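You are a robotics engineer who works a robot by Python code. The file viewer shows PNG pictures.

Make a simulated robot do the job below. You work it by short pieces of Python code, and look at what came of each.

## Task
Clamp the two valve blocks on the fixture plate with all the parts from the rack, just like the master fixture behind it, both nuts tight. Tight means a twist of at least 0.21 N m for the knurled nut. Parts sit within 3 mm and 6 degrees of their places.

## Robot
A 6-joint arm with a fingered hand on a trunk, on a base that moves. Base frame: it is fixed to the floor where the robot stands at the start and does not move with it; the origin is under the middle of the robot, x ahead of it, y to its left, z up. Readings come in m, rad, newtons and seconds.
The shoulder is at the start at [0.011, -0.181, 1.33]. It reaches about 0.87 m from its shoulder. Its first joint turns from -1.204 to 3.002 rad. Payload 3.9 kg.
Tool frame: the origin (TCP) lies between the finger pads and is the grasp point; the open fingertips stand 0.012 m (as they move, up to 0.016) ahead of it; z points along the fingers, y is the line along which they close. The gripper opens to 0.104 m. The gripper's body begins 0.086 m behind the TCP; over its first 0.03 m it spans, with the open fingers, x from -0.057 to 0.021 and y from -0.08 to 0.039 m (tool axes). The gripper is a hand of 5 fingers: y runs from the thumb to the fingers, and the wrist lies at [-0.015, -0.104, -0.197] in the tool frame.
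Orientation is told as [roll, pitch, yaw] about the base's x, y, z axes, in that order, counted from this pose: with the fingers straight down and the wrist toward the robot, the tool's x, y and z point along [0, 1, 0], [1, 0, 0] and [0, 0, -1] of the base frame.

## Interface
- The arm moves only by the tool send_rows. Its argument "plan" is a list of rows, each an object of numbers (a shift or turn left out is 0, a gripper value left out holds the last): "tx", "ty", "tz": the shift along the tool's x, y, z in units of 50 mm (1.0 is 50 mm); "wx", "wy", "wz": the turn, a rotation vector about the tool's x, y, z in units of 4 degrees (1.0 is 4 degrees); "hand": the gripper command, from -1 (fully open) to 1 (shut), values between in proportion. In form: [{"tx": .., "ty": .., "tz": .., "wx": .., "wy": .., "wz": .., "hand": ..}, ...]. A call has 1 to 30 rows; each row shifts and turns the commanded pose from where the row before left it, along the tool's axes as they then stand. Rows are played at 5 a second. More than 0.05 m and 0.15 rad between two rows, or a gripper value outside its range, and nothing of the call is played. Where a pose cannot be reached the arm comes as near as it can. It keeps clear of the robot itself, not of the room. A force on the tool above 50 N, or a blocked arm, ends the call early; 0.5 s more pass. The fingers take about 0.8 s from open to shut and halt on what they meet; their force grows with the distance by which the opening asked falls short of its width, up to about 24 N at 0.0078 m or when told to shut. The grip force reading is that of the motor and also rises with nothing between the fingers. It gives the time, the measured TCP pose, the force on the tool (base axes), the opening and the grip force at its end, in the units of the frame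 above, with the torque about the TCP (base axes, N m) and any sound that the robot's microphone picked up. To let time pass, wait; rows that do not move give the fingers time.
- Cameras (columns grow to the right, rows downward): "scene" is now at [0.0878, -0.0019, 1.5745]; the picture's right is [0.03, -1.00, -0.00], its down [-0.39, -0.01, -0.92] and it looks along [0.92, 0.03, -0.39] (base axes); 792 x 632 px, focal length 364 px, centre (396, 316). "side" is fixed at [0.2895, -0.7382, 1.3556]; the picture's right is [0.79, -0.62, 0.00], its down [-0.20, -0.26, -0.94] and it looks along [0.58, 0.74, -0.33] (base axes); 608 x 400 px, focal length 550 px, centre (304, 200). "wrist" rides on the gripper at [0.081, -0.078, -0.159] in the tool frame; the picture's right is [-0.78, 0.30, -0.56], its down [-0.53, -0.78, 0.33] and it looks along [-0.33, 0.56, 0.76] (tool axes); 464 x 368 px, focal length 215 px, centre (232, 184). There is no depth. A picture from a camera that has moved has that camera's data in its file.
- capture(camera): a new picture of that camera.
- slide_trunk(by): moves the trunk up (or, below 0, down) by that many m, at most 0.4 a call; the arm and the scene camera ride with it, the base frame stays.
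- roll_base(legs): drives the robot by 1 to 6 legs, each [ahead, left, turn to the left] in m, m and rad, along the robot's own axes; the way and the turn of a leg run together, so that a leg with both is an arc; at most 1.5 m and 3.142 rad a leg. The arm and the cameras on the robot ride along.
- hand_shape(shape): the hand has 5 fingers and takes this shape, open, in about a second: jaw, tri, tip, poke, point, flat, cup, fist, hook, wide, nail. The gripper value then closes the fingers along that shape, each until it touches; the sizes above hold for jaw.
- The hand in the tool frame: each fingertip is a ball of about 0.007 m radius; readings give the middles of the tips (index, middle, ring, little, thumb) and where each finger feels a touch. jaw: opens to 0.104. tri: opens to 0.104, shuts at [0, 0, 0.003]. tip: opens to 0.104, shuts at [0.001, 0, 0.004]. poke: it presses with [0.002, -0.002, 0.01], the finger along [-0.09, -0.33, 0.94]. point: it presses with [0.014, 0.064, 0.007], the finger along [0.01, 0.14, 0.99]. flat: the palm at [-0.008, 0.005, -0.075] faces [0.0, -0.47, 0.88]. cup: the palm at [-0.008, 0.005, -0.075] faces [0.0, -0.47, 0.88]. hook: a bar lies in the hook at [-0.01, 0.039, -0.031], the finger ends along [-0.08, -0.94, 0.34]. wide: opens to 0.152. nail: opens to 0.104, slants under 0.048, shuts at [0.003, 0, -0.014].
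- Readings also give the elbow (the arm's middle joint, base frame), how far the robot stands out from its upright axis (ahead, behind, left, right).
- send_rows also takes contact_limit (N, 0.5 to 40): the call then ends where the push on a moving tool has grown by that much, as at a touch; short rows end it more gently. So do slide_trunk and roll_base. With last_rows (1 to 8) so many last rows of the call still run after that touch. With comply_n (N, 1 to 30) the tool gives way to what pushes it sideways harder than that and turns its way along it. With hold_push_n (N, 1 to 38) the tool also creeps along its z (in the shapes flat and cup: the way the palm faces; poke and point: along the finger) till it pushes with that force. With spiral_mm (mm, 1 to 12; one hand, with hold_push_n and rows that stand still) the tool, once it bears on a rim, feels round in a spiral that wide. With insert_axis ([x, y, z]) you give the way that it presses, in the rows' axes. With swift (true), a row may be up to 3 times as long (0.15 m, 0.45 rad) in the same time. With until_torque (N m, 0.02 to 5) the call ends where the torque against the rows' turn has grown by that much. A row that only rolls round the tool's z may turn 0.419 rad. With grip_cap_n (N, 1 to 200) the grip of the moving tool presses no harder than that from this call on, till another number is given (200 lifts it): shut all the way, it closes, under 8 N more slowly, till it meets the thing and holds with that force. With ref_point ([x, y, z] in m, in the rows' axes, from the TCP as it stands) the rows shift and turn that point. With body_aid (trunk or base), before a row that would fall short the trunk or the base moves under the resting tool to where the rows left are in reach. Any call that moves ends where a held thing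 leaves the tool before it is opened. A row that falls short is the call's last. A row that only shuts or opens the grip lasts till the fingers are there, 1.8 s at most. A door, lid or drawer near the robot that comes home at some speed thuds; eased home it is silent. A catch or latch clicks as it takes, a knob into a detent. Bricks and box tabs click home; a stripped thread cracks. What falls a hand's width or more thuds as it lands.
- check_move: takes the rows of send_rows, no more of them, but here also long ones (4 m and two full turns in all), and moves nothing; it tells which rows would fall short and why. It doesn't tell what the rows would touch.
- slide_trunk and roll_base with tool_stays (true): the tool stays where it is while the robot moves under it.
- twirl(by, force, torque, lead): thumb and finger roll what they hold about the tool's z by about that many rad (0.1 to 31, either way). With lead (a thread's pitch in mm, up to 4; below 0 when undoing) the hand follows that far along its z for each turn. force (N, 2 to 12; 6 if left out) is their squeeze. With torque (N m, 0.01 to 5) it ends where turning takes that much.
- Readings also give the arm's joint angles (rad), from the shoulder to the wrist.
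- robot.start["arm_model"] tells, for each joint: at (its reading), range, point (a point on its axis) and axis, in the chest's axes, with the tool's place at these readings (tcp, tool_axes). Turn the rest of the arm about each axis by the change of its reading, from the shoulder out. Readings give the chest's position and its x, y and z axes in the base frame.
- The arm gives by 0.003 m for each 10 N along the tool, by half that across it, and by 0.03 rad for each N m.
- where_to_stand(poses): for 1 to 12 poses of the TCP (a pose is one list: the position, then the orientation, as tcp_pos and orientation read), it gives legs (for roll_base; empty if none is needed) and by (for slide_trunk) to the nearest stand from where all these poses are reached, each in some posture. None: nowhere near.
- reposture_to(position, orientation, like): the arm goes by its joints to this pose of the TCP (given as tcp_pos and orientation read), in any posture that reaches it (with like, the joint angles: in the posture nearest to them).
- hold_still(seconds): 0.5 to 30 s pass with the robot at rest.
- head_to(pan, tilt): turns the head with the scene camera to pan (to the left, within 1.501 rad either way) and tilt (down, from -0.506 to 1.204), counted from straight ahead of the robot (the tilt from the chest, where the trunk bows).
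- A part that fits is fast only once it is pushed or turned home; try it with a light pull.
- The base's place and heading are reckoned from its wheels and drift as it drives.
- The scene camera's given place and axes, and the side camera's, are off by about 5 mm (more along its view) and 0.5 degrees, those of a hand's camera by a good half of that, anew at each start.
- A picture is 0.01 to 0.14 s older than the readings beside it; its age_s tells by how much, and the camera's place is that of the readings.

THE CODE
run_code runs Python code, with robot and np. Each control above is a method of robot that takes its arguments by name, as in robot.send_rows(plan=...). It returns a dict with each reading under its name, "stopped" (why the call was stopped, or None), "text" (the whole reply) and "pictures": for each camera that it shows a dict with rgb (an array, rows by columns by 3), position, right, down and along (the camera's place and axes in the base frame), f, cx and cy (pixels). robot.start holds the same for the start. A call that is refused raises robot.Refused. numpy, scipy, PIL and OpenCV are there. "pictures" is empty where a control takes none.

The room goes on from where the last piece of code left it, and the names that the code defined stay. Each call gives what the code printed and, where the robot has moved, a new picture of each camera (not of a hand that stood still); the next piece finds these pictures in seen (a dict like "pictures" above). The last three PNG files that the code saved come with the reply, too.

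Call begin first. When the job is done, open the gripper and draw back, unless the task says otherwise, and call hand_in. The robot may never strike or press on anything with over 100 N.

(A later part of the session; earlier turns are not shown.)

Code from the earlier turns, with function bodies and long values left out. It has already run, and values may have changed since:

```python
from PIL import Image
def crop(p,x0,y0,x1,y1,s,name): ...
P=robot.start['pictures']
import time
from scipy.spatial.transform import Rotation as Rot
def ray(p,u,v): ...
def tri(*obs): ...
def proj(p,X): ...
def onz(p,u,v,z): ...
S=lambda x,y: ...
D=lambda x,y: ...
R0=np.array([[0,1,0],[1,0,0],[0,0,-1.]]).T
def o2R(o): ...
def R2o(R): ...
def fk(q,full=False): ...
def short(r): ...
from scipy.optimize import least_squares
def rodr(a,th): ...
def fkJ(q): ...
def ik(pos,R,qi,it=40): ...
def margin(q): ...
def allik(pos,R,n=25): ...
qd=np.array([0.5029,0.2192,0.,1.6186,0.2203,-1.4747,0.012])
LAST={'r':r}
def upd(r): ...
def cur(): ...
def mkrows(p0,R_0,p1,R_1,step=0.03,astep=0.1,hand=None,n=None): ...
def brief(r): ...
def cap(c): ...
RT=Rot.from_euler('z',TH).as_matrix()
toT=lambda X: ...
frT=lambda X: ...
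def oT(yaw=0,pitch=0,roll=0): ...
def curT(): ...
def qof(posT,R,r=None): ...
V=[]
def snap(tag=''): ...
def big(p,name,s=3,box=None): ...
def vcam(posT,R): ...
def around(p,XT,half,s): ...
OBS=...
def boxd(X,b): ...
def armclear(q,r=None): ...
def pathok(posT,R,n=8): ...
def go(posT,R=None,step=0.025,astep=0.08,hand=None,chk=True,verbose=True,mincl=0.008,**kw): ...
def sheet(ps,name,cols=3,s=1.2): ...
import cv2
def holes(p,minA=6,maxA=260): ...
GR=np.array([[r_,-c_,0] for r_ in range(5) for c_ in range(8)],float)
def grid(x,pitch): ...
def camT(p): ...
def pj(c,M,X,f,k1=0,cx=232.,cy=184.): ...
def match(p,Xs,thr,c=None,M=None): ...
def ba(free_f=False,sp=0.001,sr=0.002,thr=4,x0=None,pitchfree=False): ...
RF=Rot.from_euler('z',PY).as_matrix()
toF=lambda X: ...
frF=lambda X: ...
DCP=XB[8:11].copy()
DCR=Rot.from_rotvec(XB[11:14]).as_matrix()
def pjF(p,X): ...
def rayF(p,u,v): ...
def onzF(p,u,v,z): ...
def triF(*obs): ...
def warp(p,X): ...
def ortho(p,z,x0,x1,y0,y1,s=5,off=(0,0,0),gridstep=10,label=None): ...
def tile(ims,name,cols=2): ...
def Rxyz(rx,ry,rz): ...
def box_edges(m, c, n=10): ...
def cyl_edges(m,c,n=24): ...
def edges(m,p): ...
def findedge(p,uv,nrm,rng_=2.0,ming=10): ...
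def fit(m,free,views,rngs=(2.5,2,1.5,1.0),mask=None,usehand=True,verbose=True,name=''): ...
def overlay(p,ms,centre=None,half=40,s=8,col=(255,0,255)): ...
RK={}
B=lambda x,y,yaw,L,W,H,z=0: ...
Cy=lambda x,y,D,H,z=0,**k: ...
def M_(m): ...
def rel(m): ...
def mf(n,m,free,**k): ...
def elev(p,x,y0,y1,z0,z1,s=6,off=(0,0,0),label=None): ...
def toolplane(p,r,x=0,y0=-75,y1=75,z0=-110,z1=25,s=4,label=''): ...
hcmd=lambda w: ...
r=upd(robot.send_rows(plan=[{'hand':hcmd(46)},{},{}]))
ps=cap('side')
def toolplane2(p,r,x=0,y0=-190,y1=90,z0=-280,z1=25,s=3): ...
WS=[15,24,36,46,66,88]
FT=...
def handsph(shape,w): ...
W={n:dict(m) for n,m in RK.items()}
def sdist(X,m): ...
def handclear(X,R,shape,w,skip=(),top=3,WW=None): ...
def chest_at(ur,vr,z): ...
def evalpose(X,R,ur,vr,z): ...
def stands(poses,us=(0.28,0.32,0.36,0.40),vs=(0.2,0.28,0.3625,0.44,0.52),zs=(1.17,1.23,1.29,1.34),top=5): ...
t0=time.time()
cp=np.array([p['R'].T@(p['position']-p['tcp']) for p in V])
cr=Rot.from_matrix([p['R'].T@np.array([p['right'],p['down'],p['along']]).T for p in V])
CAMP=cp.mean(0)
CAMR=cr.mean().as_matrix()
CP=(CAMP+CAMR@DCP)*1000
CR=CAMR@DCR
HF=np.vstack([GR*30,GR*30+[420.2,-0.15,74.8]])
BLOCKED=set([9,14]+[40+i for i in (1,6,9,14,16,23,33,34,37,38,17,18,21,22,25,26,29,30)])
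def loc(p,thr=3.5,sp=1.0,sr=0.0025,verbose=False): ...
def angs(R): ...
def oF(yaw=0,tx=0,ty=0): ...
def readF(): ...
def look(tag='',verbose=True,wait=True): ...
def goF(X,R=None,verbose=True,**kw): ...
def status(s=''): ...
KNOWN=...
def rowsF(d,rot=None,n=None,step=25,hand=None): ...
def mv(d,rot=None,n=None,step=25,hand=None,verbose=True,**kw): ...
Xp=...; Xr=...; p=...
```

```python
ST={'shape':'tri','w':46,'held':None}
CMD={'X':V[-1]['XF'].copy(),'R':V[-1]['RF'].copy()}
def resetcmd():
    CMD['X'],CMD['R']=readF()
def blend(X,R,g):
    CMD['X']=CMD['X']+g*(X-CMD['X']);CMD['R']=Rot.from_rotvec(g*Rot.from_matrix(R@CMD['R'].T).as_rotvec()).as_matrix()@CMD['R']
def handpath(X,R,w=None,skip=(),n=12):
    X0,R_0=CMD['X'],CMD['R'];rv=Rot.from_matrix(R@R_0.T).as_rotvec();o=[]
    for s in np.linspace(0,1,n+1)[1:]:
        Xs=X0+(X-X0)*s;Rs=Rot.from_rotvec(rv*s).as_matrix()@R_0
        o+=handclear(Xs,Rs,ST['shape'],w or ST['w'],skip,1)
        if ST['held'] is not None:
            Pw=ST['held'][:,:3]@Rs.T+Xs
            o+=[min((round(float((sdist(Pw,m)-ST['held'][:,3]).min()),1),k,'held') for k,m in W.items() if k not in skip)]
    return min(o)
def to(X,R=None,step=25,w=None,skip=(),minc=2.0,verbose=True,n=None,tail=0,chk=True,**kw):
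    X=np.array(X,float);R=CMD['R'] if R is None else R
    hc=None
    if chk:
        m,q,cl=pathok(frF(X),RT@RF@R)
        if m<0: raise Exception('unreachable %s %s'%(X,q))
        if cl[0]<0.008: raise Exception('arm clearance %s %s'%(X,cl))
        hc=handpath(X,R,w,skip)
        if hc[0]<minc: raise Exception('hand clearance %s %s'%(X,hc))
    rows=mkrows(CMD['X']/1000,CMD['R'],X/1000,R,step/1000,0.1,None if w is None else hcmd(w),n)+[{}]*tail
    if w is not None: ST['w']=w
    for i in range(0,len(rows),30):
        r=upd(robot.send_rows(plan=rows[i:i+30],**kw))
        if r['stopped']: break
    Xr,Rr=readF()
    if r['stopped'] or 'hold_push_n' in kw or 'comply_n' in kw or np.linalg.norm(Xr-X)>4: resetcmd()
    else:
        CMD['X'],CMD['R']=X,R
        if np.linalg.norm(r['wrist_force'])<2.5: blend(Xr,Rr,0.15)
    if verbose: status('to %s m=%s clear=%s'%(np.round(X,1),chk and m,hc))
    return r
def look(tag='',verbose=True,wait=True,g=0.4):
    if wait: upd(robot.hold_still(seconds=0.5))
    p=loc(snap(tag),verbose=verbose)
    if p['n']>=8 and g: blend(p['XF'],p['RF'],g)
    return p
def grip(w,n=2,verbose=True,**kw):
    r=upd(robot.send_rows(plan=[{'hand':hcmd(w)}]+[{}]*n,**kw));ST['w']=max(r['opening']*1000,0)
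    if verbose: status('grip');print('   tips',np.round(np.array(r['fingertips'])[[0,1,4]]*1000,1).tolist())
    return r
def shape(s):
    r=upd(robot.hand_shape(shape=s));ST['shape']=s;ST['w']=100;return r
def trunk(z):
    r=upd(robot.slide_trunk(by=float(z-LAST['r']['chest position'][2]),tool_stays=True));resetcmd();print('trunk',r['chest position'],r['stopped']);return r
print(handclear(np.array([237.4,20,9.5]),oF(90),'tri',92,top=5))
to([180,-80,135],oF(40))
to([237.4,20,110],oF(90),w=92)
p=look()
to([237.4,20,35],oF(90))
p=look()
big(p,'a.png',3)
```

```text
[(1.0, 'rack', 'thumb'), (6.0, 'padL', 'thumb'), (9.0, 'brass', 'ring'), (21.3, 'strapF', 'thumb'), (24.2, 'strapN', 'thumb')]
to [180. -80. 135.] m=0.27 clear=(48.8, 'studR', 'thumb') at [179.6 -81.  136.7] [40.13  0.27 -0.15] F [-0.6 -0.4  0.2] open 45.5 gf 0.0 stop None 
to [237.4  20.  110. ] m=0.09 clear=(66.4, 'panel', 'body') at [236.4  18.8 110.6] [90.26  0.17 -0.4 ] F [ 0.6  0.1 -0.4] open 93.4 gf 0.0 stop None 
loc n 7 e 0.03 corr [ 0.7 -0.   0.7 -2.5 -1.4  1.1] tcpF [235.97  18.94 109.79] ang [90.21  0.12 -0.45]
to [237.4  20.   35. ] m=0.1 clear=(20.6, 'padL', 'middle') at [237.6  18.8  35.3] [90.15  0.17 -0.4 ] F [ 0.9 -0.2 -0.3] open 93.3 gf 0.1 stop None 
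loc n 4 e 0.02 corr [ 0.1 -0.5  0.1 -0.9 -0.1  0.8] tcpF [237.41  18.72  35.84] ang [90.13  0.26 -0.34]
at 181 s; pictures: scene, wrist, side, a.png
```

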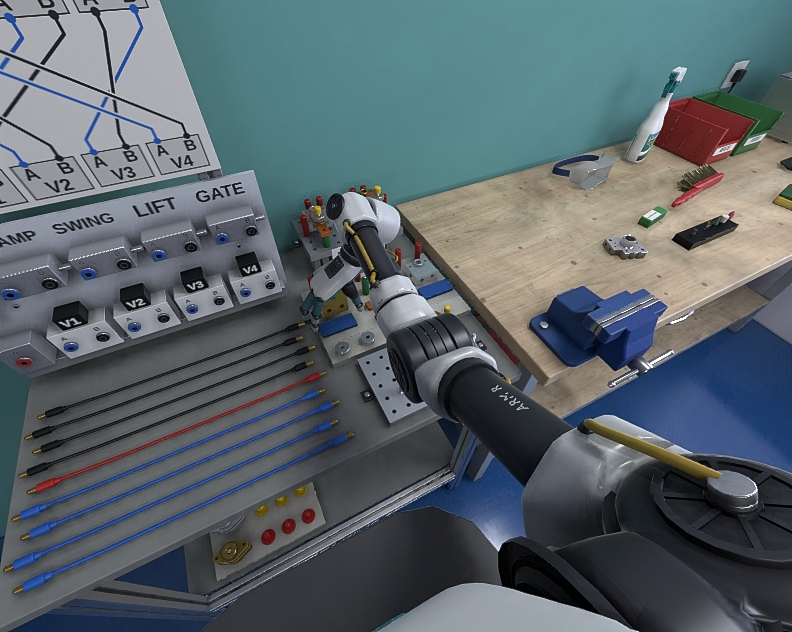

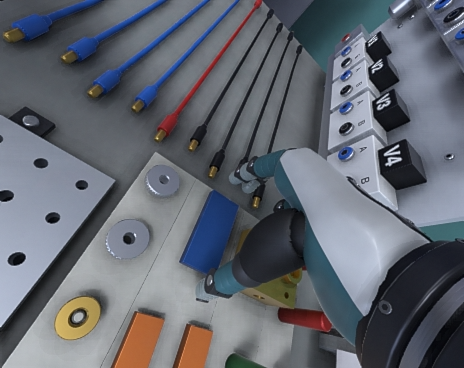

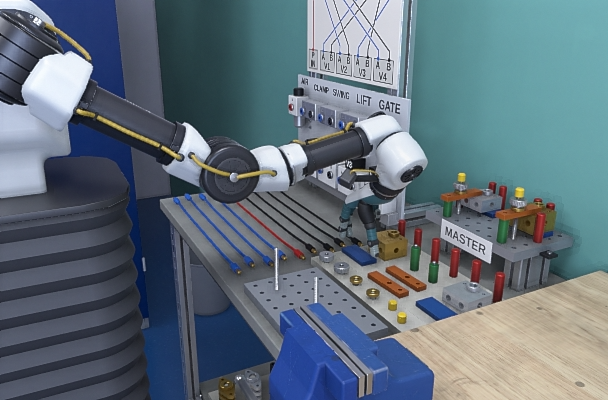

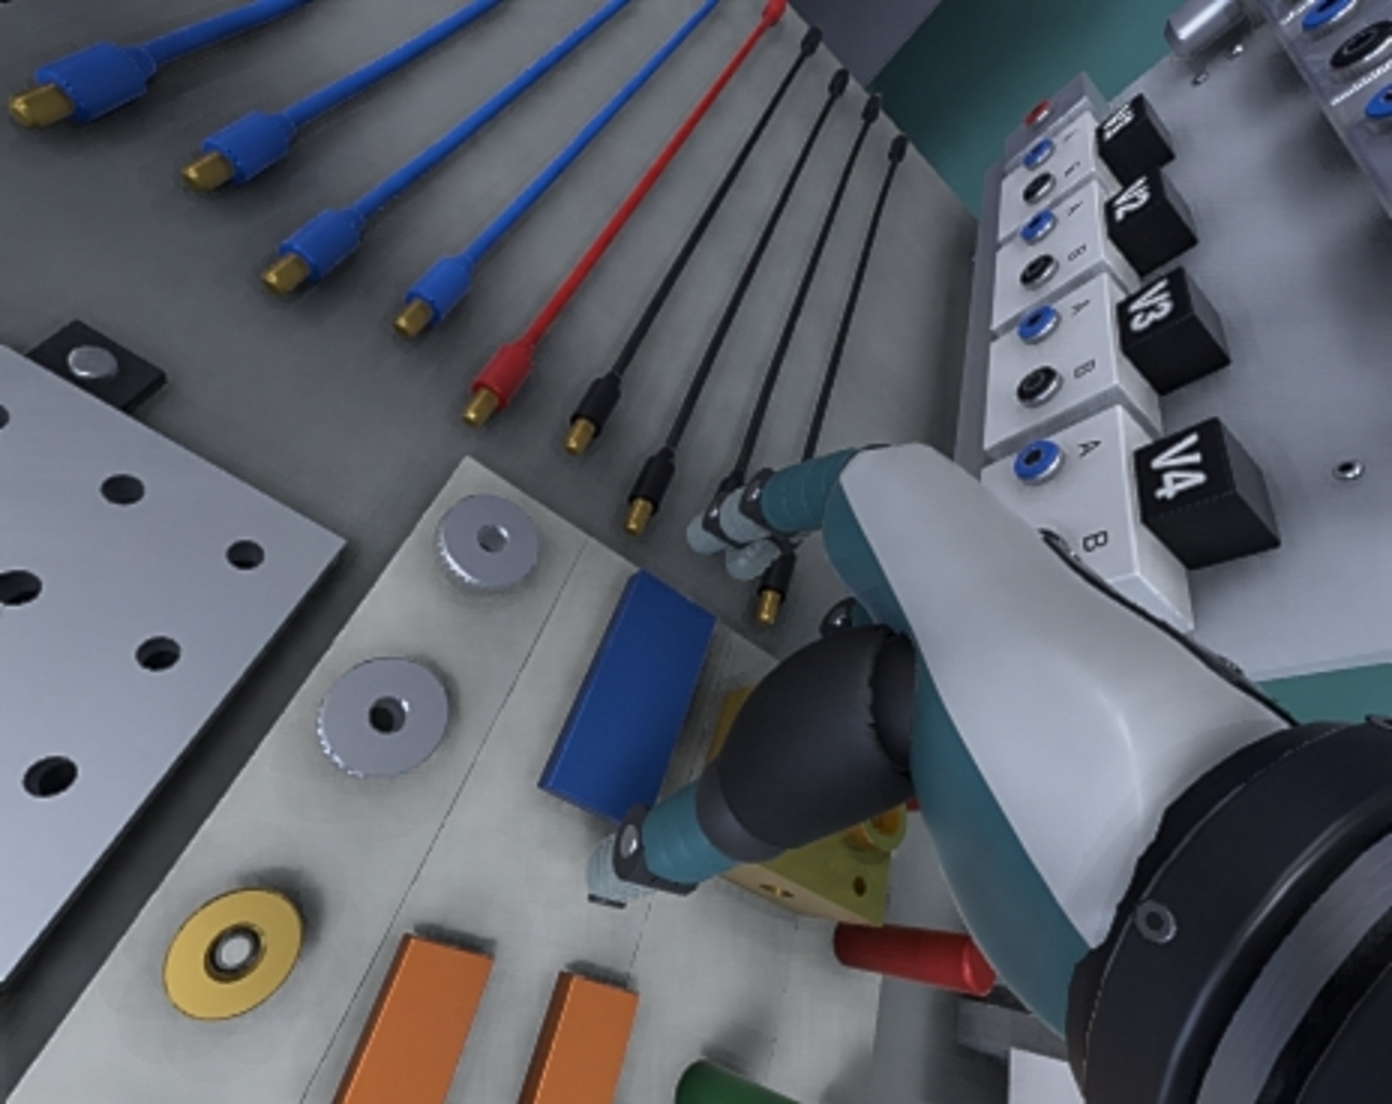

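```python
to([237.4,20.3,16],oF(90))
p=look()
r=to([237.4,20.3,5],oF(90),skip=('rack','padL'),step=2,contact_limit=2.0)
print(r['text'])
p=look()
```

```text
to [237.4  20.3  16. ] m=0.27 clear=(7.1, 'padL', 'thumb') at [236.8  20.4  16.4] [90.26 -0.23 -0.17] F [-0.2  0.5  0.8] open 93.3 gf 0.0 stop None 
loc n 3 e 0.01 corr [ 0.9  0.4  0.6  0.9 -0.5  0.4] tcpF [236.65  19.76  16.73] ang [90.1  -0.14  0.01]
to [237.4  20.3   5. ] m=0.32 clear=(6.0, 'brass', 'ring') at [236.3  19.3   9. ] [90.15 -0.4  -0.06] F [-0.2  0.2  1.3] open 91.7 gf 0.0 stop stopped in row 6: the force on the tool changed by as much as was asked; the commanded pose now lies on the row's line, as far along as the tool got {'touch': [None, None, None, None, [-0.0001, -0.0544, 0.0106]], 'stopped in row 6': "the force on the tool changed by as much as was asked; the commanded pose now lies on the row's line, as far along as the tool got"}
clock: 184.3
tcp_pos: [1.0097, 0.0068, 0.8754]
orientation: [-0.001, 0.007, 1.385]
wrist_force: [-0.2, 0.2, 1.3]
moment: [-0.08, -0.02, 0.0]
opening: 0.0917
grasp_force: 0.0
shape: tri
fingertips: [[0.009, 0.0536, 0.0046], [-0.0077, 0.0527, 0.0043], [-0.0248, -0.0065, -0.0548], [-0.0365, -0.0079, -0.0608], [0.0002, -0.0544, 0.003]]
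touch: [-, -, -, -, [-0.0001, -0.0544, 0.0106]]
joint angles: [0.929, 0.033, 0.0, 0.754, 0.661, -1.676, -1.55]
elbow: [0.7156, 0.0263, 1.1114]
joints allow a turn about the tool's z of: [1.571, 0.0]
trunk travel left (down, up): [-0.393, 0.064]
robot x, y, heading: [0.4685, 0.2732, -0.204]
stands out: [0.648, 0.31, 0.297, 0.301]
chest position: [0.4442, 0.2761, 1.2894]
chest axes: [[0.9783, -0.2066, -0.0141], [0.2066, 0.9784, 0.0021], [0.0134, -0.005, 0.9999]]
head pan, tilt: [-0.452, 0.85]
stopped in row 6: the force on the tool changed by as much as was asked; the commanded pose now lies on the row's line, as far along as the tool got
loc n 3 e 0.01 corr [-0.8  0.6 -0.9  0.2  0.2 -0.4] tcpF [237.46  20.27   8.93] ang [90.15 -0.26  0.05]
at 185 s; pictures: scene, wrist, side
```

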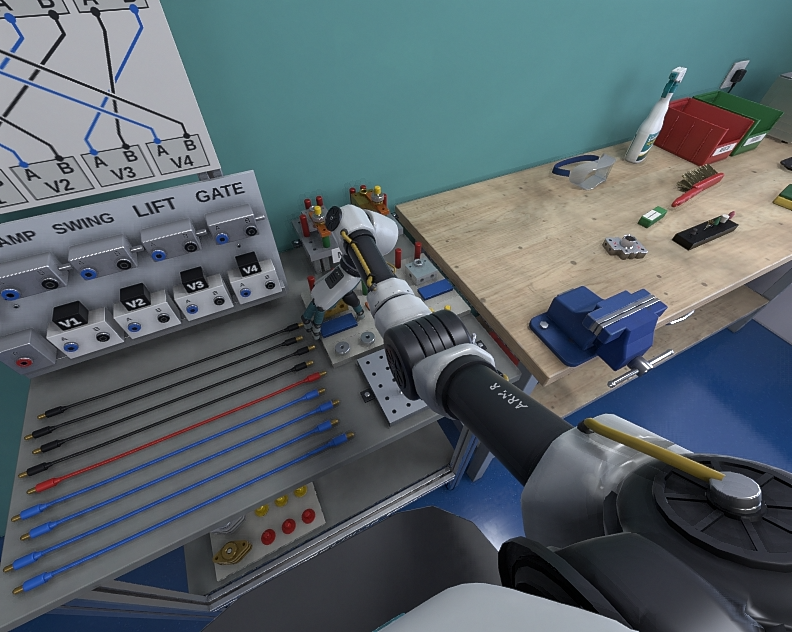

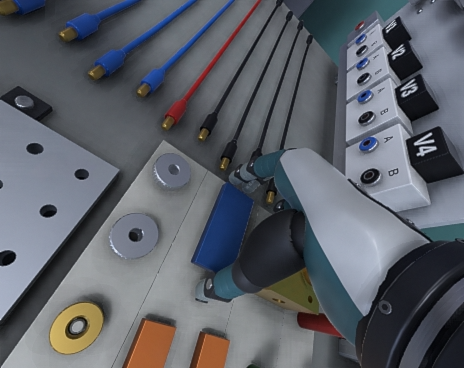

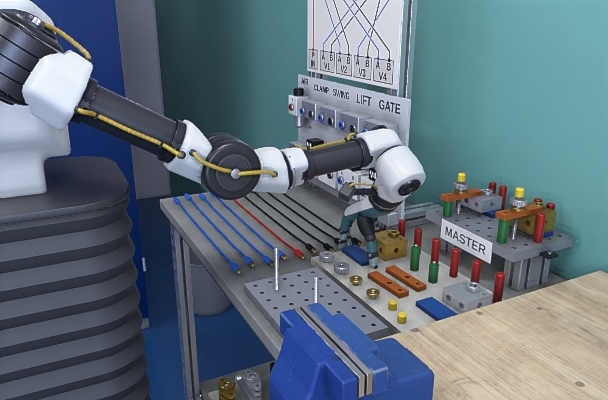

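```python
CMD['X'],CMD['R']=p['XF'].copy(),p['RF'].copy()
to([237.4,20.2,9.7],oF(90),chk=False)
r=grip(0,n=3,grip_cap_n=14)
p0=look(g=0)
r=to(CMD['X']+[0,0,6],chk=False,step=1.5,contact_limit=12,tail=2)
r=to(CMD['X']+[0,0,14],chk=False,step=3,contact_limit=12,tail=2)
p=look(g=0)
tile([around(p0,frF([237,20,5]),70,6),around(p,frF([237,20,15]),70,6)],'a.png')
```

```text
to [237.4  20.2   9.7] m=False clear=None at [237.   19.4   9.3] [89.63  0.23 -0.17] F [-0.6 -0.1  0.6] open 90.5 gf 0.0 stop None {'touch': [None, None, None, None, [0.0001, -0.0528, 0.0101]]}
grip at [238.   19.6  10.7] [89.69 -0.06 -0.23] F [0.1 0.6 2. ] open 77.3 gf 14.7 stop None {'touch': [[0.0081, 0.0413, 0.0052], [-0.0073, 0.0416, 0.0073], None, None, [0.0014, -0.0419, 0.0049]]}
   tips [[6.8, 45.2, 4.7], [-8.2, 44.5, 3.8], [0.2, -45.6, 3.3]]
loc n 3 e 0.01 corr [ 0.2  0.7 -0.   0.8 -0.  -0.1] tcpF [237.63  19.9   10.63] ang [89.64 -0.01 -0.09]
to [237.3  20.1  15.6] m=False clear=None at [237.8  21.2  15.6] [89.52  0.17 -0.17] F [ 0.1  0.  -1. ] open 77.9 gf 14.3 stop None {'touch': [[0.0077, 0.04, 0.0049], [-0.0081, 0.0398, 0.004], None, None, [0.0005, -0.04, 0.0021]]}
to [237.4  20.2  29.6] m=False clear=None at [236.6  20.   29.5] [89.52  0.17 -0.17] F [-0.2  0.2 -1.2] open 77.9 gf 14.3 stop None {'touch': [[0.0074, 0.0401, 0.0046], [-0.0075, 0.0401, 0.0036], None, None, [-0.0002, -0.0394, 0.0032]]}
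loc n 4 e 0.01 corr [-0.8 -0.7  0.2 -0.5  1.2  1.6] tcpF [236.74  19.43  30.28] ang [89.65  0.31 -0.07]
at 192 s; pictures: scene, wrist, side, a.png
```

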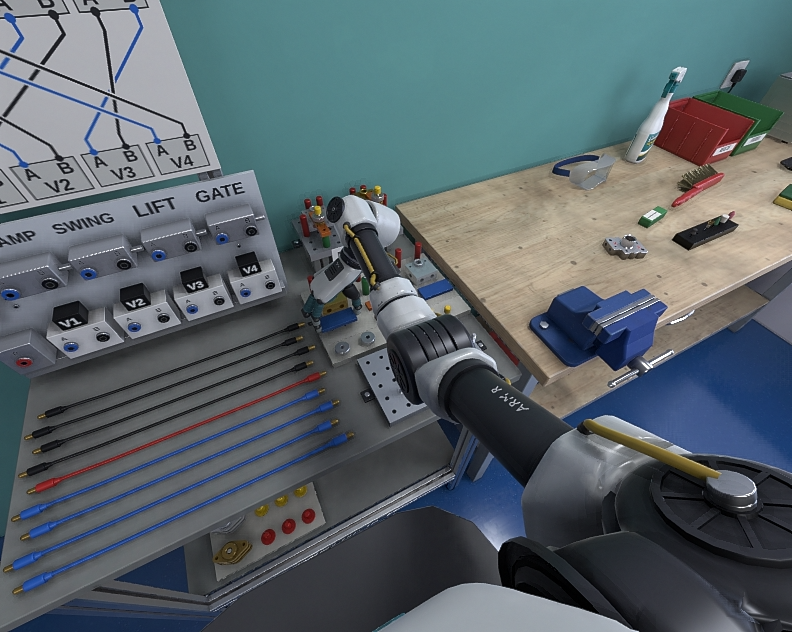

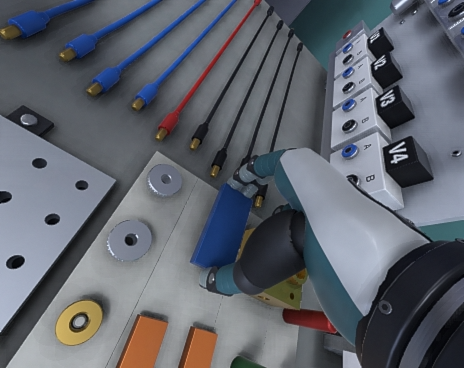

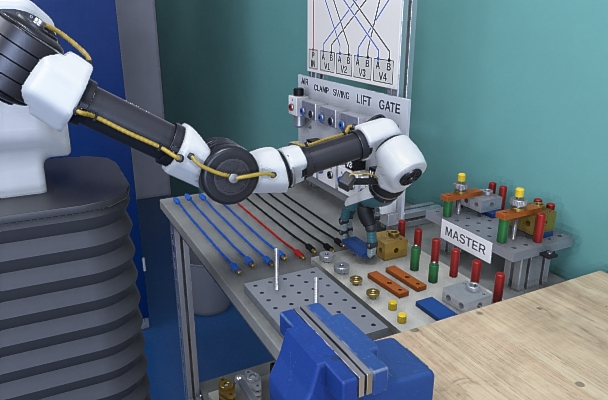

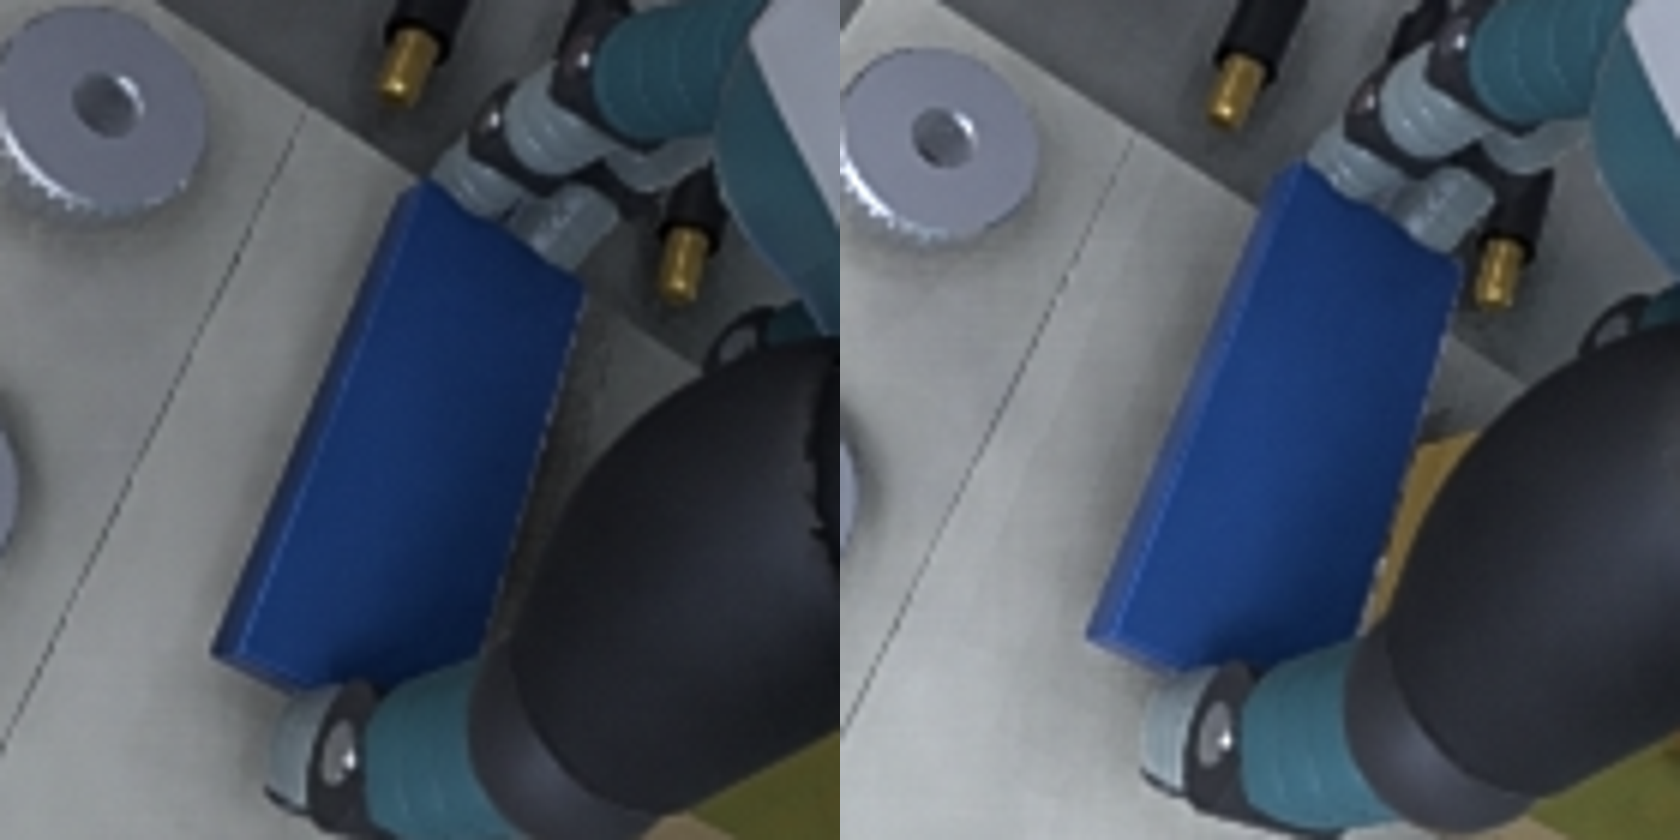

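```python
del W['padL']
ST['w']=80
def heldbox(m,X,R,r=2.):
    g=np.array([[a,b,c] for a in np.linspace(-1,1,5) for b in np.linspace(-1,1,7) for c in (-1,1)])*[m['L']/2-r,m['W']/2-r,m['H']/2-r]
    Pw=g@Rxyz(0,0,m['yaw']).T+[m['x'],m['y'],m['z']+m['H']/2];return np.c_[(Pw-X)@R,np.full(len(g),r)]
def heldcyl(m,X,R,r=2.):
    a=np.linspace(0,2*np.pi,10)[:-1];g=np.array([[np.cos(t)*(m['D']/2-r),np.sin(t)*(m['D']/2-r),z] for t in a for z in np.linspace(r,m['H']-r,5)])+[m['x'],m['y'],m['z']]
    return np.c_[(g-X)@R,np.full(len(g),r)]
ST['held']=heldbox(B(237.4,20,0,36,80,22,-14),p0['XF'],p0['RF'])
to([237,20,75],step=12)
to([170,-45,85],step=15)
p=look();ps=cap('side');pc=cap('scene')
def aroundW(p,XF,half,s): return around(p,frF(XF),half,s)
tile([aroundW(ps,[200,-10,50],50,8),aroundW(pc,[200,-10,30],50,8)],'a.png')
```

```text
to [237.  20.  75.] m=0.16 clear=(10.7, 'rack', 'held') at [236.4  21.3  75.7] [89.52  0.29 -0.17] F [-0.3  0.  -0.9] open 77.9 gf 14.1 stop None {'touch': [[0.0088, 0.0398, 0.0049], [-0.0084, 0.04, 0.0041], None, None, [0.0001, -0.0395, 0.0026]]}
Traceback (most recent call last):
  File "code38", line 12, in <module>
    to([170,-45,85],step=15)
    ~~^^^^^^^^^^^^^^^^^^^^^^
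  File "code35", line 22, in to
    if m<0: raise Exception('unreachable %s %s'%(X,q))
            ^^^^^^^^^^^^^^^^^^^^^^^^^^^^^^^^^^^^^^^^^^
Exception: unreachable [170. -45.  85.] [ 0.6921  0.2279  0.      1.4123  0.9347 -2.0071 -1.277 ]
at 193 s; pictures: scene, wrist, side
```

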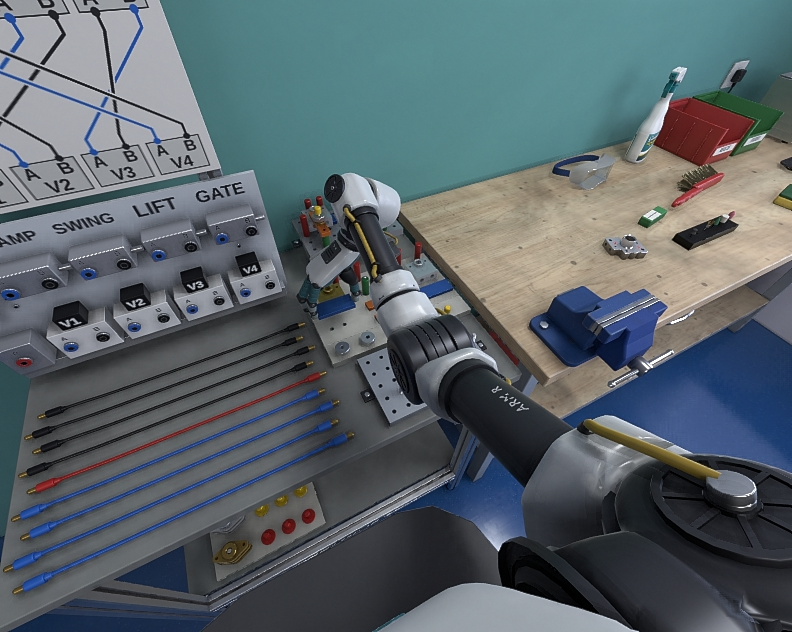

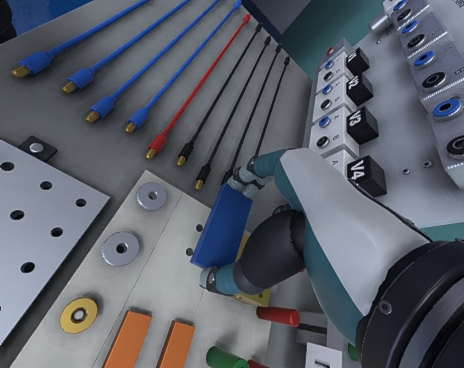

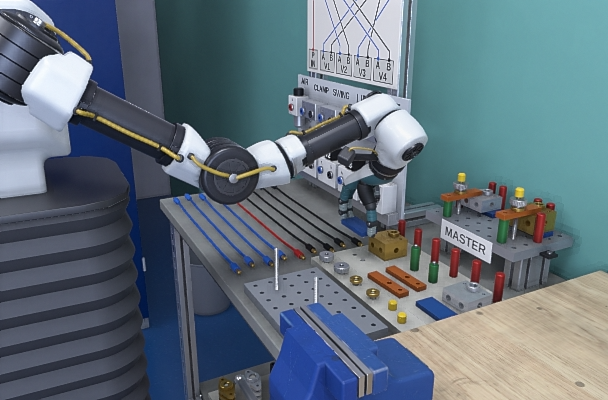

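```python
p=look()
for u,v,a in p['holes']:
    X=onzF(p,u,v,-2)
    if 200<X[0]<270 and -30<X[1]<70: print(X,a)
trunk(1.34)
to([170,-20,60],step=15)
p=look()
for u,v,a in p['holes']:
    X=onzF(p,u,v,-2)
    if 200<X[0]<270 and -30<X[1]<70: print(X,a)
ps=cap('side');pc=cap('scene')
def aroundW(p,XF,half,s): return around(p,frF(XF),half,s)
tile([aroundW(ps,[190,-10,40],50,8),aroundW(pc,[190,-10,30],50,8)],'a.png')
```

```text
loc n 5 e 0.01 corr [0.2 0.7 0.3 1.2 0.1 0.4] tcpF [235.85  20.5   75.11] ang [89.66  0.34 -0.14]
[237.3922   4.8086  -2.    ] 51.747272902789845
trunk [0.4414, 0.2765, 1.3385] None
to [170. -20.  60.] m=0.15 clear=(21.3, 'nut1', 'held') at [171.3 -21.6  60.7] [89.52  0.29 -0.17] F [ 0.2 -0.3 -0.7] open 74.7 gf 14.3 stop None {'touch': [[0.0094, 0.0398, 0.0035], [-0.0085, 0.0394, 0.004], None, None, [-0.0008, -0.04, 0.0034]]}
loc n 17 e 0.02 corr [-0.  -0.  -0.  -1.1 -0.  -0.6] tcpF [171.7  -20.75  60.89] ang [89.7   0.25 -0.13]
[237.2735  34.8186  -2.    ] 28.860409705480123
at 197 s; pictures: scene, wrist, side, a.png
```

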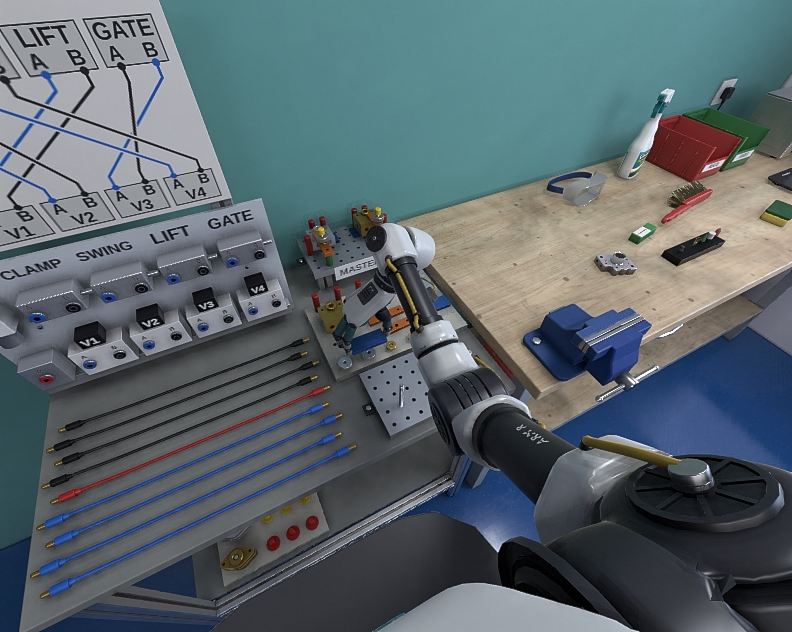

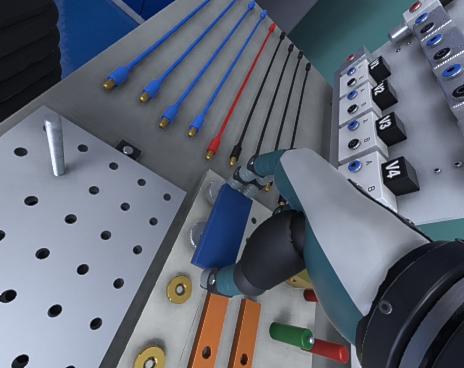

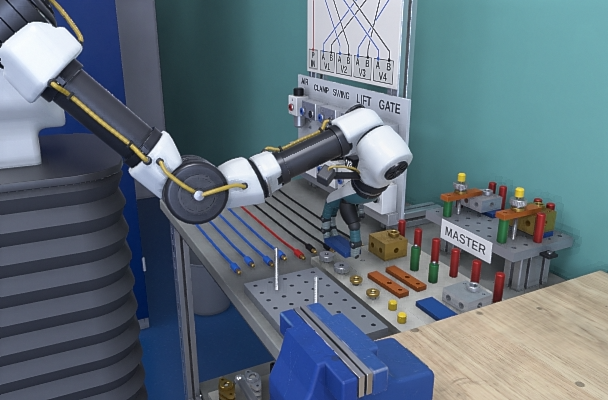

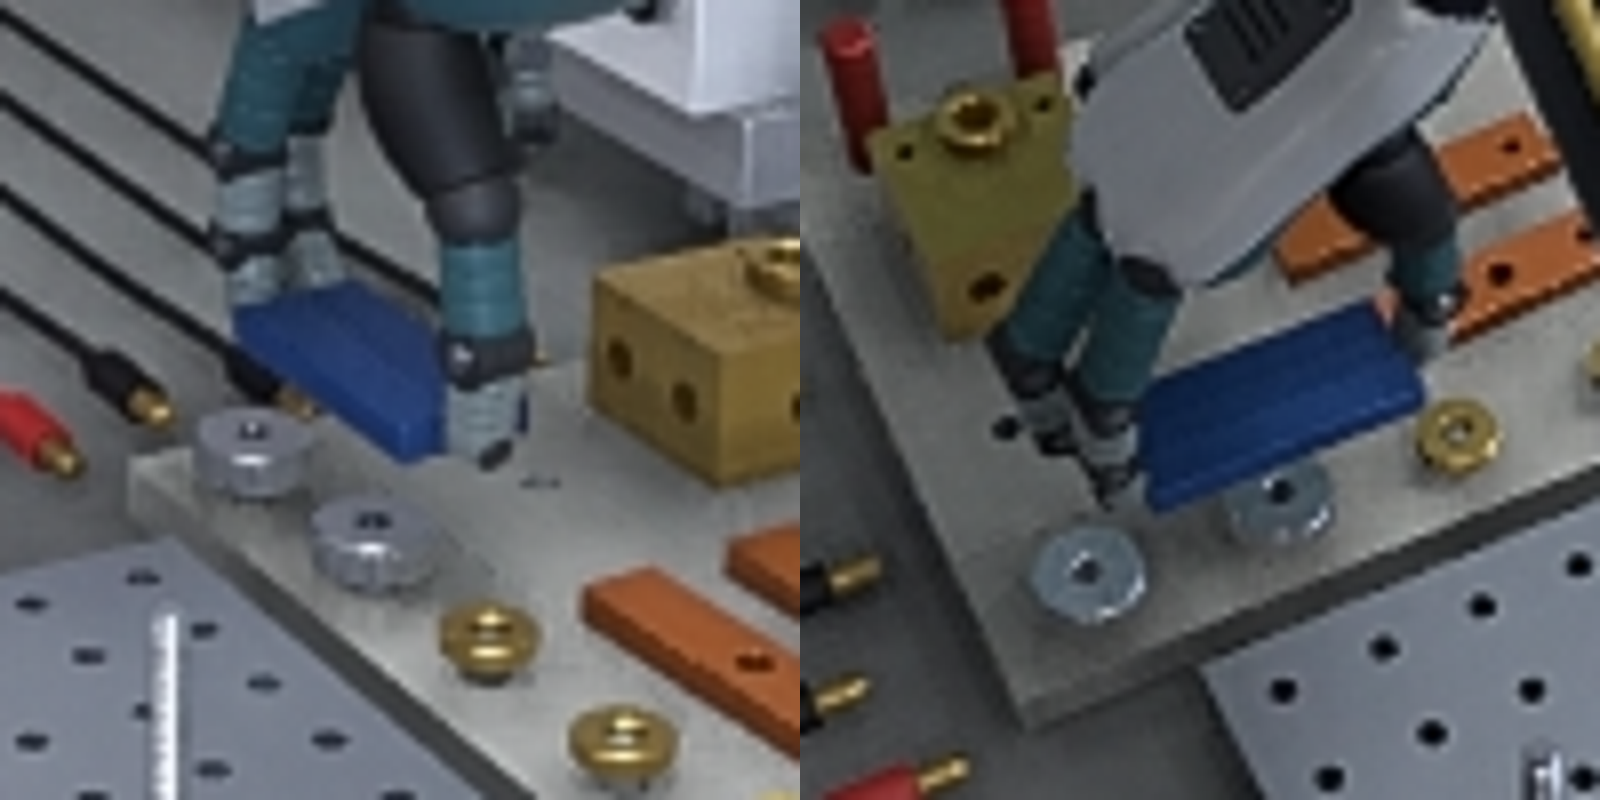

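```python
def holes2(p,c,M,idx,rad=4):
    # dark centroid near predicted places
    g=p['rgb'].astype(float).mean(2);out=[]
    uv=pj(c,M,frF(HF[idx]),p['f'],0,p['cx'],p['cy'])
    for i,(u,v) in zip(idx,uv):
        for it in range(2):
            x0,y0=int(u)-rad,int(v)-rad+1
            if x0<0 or y0<0: break
            pa=g[y0:y0+2*rad-1,x0:x0+2*rad+1]
            if pa.shape!=(2*rad-1,2*rad+1): break
            bd=np.r_[pa[0],pa[-1],pa[:,0],pa[:,-1]];bg=np.median(bd);w=np.clip((bg-pa)/bg-0.1,0,None)
            if w.max()<0.15: break
            yy,xx=np.mgrid[y0:y0+pa.shape[0],x0:x0+pa.shape[1]]+0.5;u,v=(w*xx).sum()/w.sum(),(w*yy).sum()/w.sum()
            if it==1 and bd.std()/bg<0.07: out.append((i,u,v))
    return np.array(out).reshape(-1,3)
def locfixed(p,c0,M0,sp=5.,sr=10.,rad=4,verbose=True):
    x=np.zeros(6);cm=lambda x:(c0+x[:3]/1000,Rot.from_rotvec(x[3:]/1000).as_matrix()@M0)
    idx=np.array([i for i in range(80) if i not in BLOCKED])
    for it in range(3):
        o=holes2(p,*cm(x),idx,rad)
        if len(o)<3: break
        f=lambda x:np.r_[((pj(*cm(x),frF(HF[o[:,0].astype(int)]),p['f'],0,p['cx'],p['cy'])-o[:,1:])/0.12).ravel(),x[:3]/sp,x[3:]/sr]
        s=least_squares(f,x,loss='cauchy');x=s.x
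    p['c'],p['M']=cm(x)
    if verbose: print('fixed n',len(o),'master',(o[:,0]>=40).sum(),'med',np.median(np.abs(s.fun[:-6]))*0.12,np.round(x,1))
    return p
ps0=dict(P['side']);ps0['c'],ps0['M']=camT(ps0)
# coarse start from hand-picked points
pts=np.array([[30,-30,84],[30,-180,96],[355.2,35,53],[355.2,-245,53],[179,-180.5,11],[450.2,-30.1,161.5],[450.2,-180.1,173.5],[30,-30,0]],float)
uvs=np.array([(160,310),(300,410),(602,213),(945,398),(569,497),(811,49),(1014,101),(163,455)])/3.5+[230,160]
c0,M0=camT(ps0)
s=least_squares(lambda x:np.r_[((pj(c0+x[:3]/1000,Rot.from_rotvec(x[3:]/1000).as_matrix()@M0,frF(pts),549.5,0,304,200)-uvs)/0.5).ravel(),x[:3]/8,x[3:]/10],np.zeros(6));print(s.x,np.round(s.fun*0.5,1))
locfixed(ps0,c0+s.x[:3]/1000,Rot.from_rotvec(s.x[3:]/1000).as_matrix()@M0,rad=4)
SIDE={'c':toF(ps0['c']),'M':RF.T@ps0['M']}
def side():
    p=dict(cap('side'));p['c']=frF(SIDE['c']);p['M']=RF@SIDE['M'];return p
def scene(verbose=False):
    p=dict(cap('scene'));c0,M0=camT(p);return locfixed(p,c0+M0@SC[:3],M0@Rot.from_rotvec(SC[3:]).as_matrix(),sp=2,sr=4,rad=5,verbose=verbose)
pc=dict(pc);c0,M0=camT(pc);pc['c'],pc['M']=c0,M0
print(pjF(pc,np.array([[0,0,0],[120,0,0],[237.3,34.8,-2],[170,34.5,14],[420,0,75]])))
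ps=side()
tile([overlay(ps,[W[n] for n in ('brass','red1','red2','greenT','strapF','strapN','cap0','studL')],[200,-50,20],half=90,s=5),overlay(pc,[W[n] for n in ('brass','red0','red1','nut0','strapF','strapN','studL')],[200,-50,20],half=90,s=5)],'a.png')
```

```text
[ 3.5304 -1.044   0.992  -0.7933  7.2318  2.8059] [ 0.1 -0.5 -0.1 -0.3 -0.1 -0.1  0.3  0.2  0.1  0.7 -0.2  0.  -0.3 -0.1  0.3  0.1  0.2 -0.1  0.1 -0.   0.4  0.1]
fixed n 26 master 5 med 0.05653981330672764 [-4.6  0.7 -3.8 -0.4 -6.6 -1.3]
[[394.7545 421.904 ]
 [369.6026 375.1149]
 [335.1717 342.7361]
 [345.3731 360.3107]
 [318.1942 266.47  ]]
at 197 s; pictures: a.png
```

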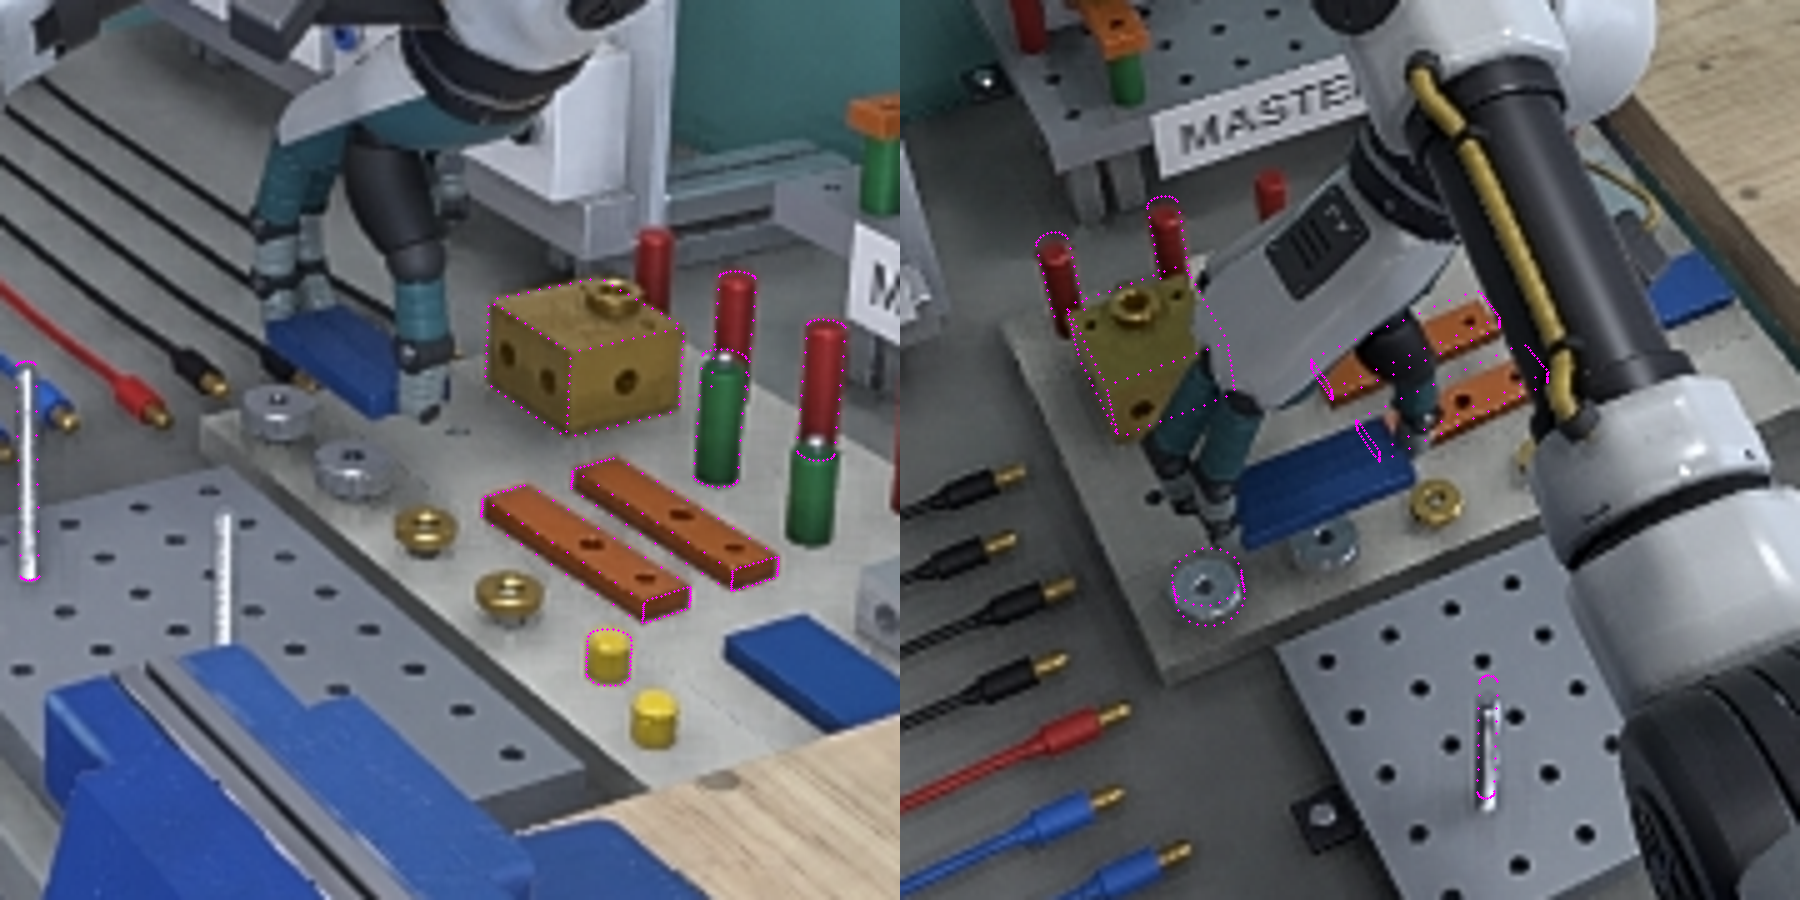

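```python
c0,M0=camT(pc);locfixed(pc,c0,Rot.from_rotvec(M0[:,0]*0.006).as_matrix()@M0,rad=5)
SC=np.r_[M0.T@(pc['c']-c0),Rot.from_matrix(M0.T@pc['M']).as_rotvec()];print(SC)
def inhand(m,X,R):
    Rm=Rxyz(m.get('rx',0),m.get('ry',0),m.get('yaw',0));return R.T@(np.array([m['x'],m['y'],m['z']])-X),R.T@Rm
def outhand(m,rel,X,R):
    m=dict(m);o=X+R@rel[0];Rm=R@rel[1];m.update(x=o[0],y=o[1],z=o[2])
    if 'D' in m: a=Rm[:,2];m.update(rx=np.degrees(np.arcsin(-a[1])),ry=np.degrees(np.arctan2(a[0],a[2])))
    else: e=Rot.from_matrix(Rm).as_euler('xyz',degrees=True);m.update(rx=e[0],ry=e[1],yaw=e[2])
    return m
def tcpfor(rel,o,yaw=0):
    R=Rxyz(0,0,yaw)@rel[1].T;return np.array(o,float)-R@rel[0],R
PAD=B(237.33,19.8,0,35.6,79.6,9.6,-2)
REL=inhand(PAD,p0['XF'],p0['RF']);print(REL)
X,R=tcpfor(REL,[90,-45,16]);print(X,angs(R))
to(X+[0,0,25],R,step=15);to(X,R,step=10)
p=look();ps=side();pc=scene(True)
m0=outhand(PAD,REL,p['XF'],p['RF']);print(m0)
f6=['x','y','z','yaw','rx','ry']
def nofing(X,p): return np.ones(len(X),bool)
mA=fit(m0,f6,[p,ps,pc],usehand=False,name='3cam')
mB=fit(m0,['x','y','yaw'],[p],usehand=False,name='wrist')
mC=fit(PAD,['x','y','yaw'],[p0],usehand=False,name='wrist at rack')
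tile([overlay(p,[mA],half=60,s=5),overlay(ps,[mA],half=30,s=10),overlay(pc,[mA],half=30,s=10)],'a.png',3)
```

```text
fixed n 16 master 2 med 0.021274805182656564 [ 3.  -1.1  1.1 -1.5  4.8  4. ]
[-0.0003 -0.0031  0.0013  0.0023 -0.0001 -0.0053]
(array([ 0.3248, -0.0968, 12.6309]), array([[-0.9999,  0.0062, -0.0017],
       [ 0.0062,  1.    , -0.0001],
       [ 0.0016, -0.0001, -1.    ]]))
[ 90.3047 -44.9039  28.6317] [89.64 -0.01 -0.09]
to [ 90.3 -44.9  53.6] m=0.1 clear=(19.3, 'nut1', 'held') at [ 90.1 -44.   53.2] [89.52  0.29 -0.17] F [-0.4  0.5 -0.9] open 74.9 gf 14.2 stop None {'touch': [[0.0086, 0.0395, 0.0038], [-0.0078, 0.0402, 0.0046], None, None, [0.0001, -0.0403, 0.0028]]}
to [ 90.3 -44.9  28.6] m=0.11 clear=(4.0, 'plate', 'held') at [ 91.2 -45.8  30.2] [89.52  0.17 -0.06] F [-0.5 -1.  -1.9] open 74.9 gf 13.7 stop None {'touch': [[0.0087, 0.0403, 0.0034], [-0.0081, 0.04, 0.0048], None, None, [0.0011, -0.0397, 0.0028]]}
loc n 18 e 0.03 corr [-0.5  0.8  0.6 -0.6 -1.1 -0.1] tcpF [ 91.25 -44.66  29.19] ang [89.7   0.25 -0.16]
fixed n 16 master 2 med 0.037418605606745814 [ 0.1  0.5  0.1 -0.7  0.5  0.1]
{'x': np.float64(90.95572665381795), 'y': np.float64(-44.700912056444956), 'z': np.float64(16.5627711178658), 'yaw': np.float64(0.060030970445465785), 'L': 35.6, 'W': 79.6, 'H': 9.6, 'rx': np.float64(0.25375907029063227), 'ry': np.float64(-0.06374334717948947)}
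3cam {'x': 91.38, 'y': -45.49, 'z': 15.78, 'yaw': -0.32, 'L': 35.6, 'W': 79.6, 'H': 9.6, 'rx': 0.68, 'ry': 1.13} n 231 med 0.3
wrist {'x': 91.22, 'y': -46.04, 'z': np.float64(16.56), 'yaw': -0.14, 'L': 35.6, 'W': 79.6, 'H': 9.6, 'rx': np.float64(0.25), 'ry': np.float64(-0.06)} n 69 med 0.16
wrist at rack {'x': 237.9, 'y': 19.6, 'z': -2, 'yaw': -0.35, 'L': 35.6, 'W': 79.6, 'H': 9.6} n 73 med 0.21
at 201 s; pictures: scene, wrist, side, a.png
```

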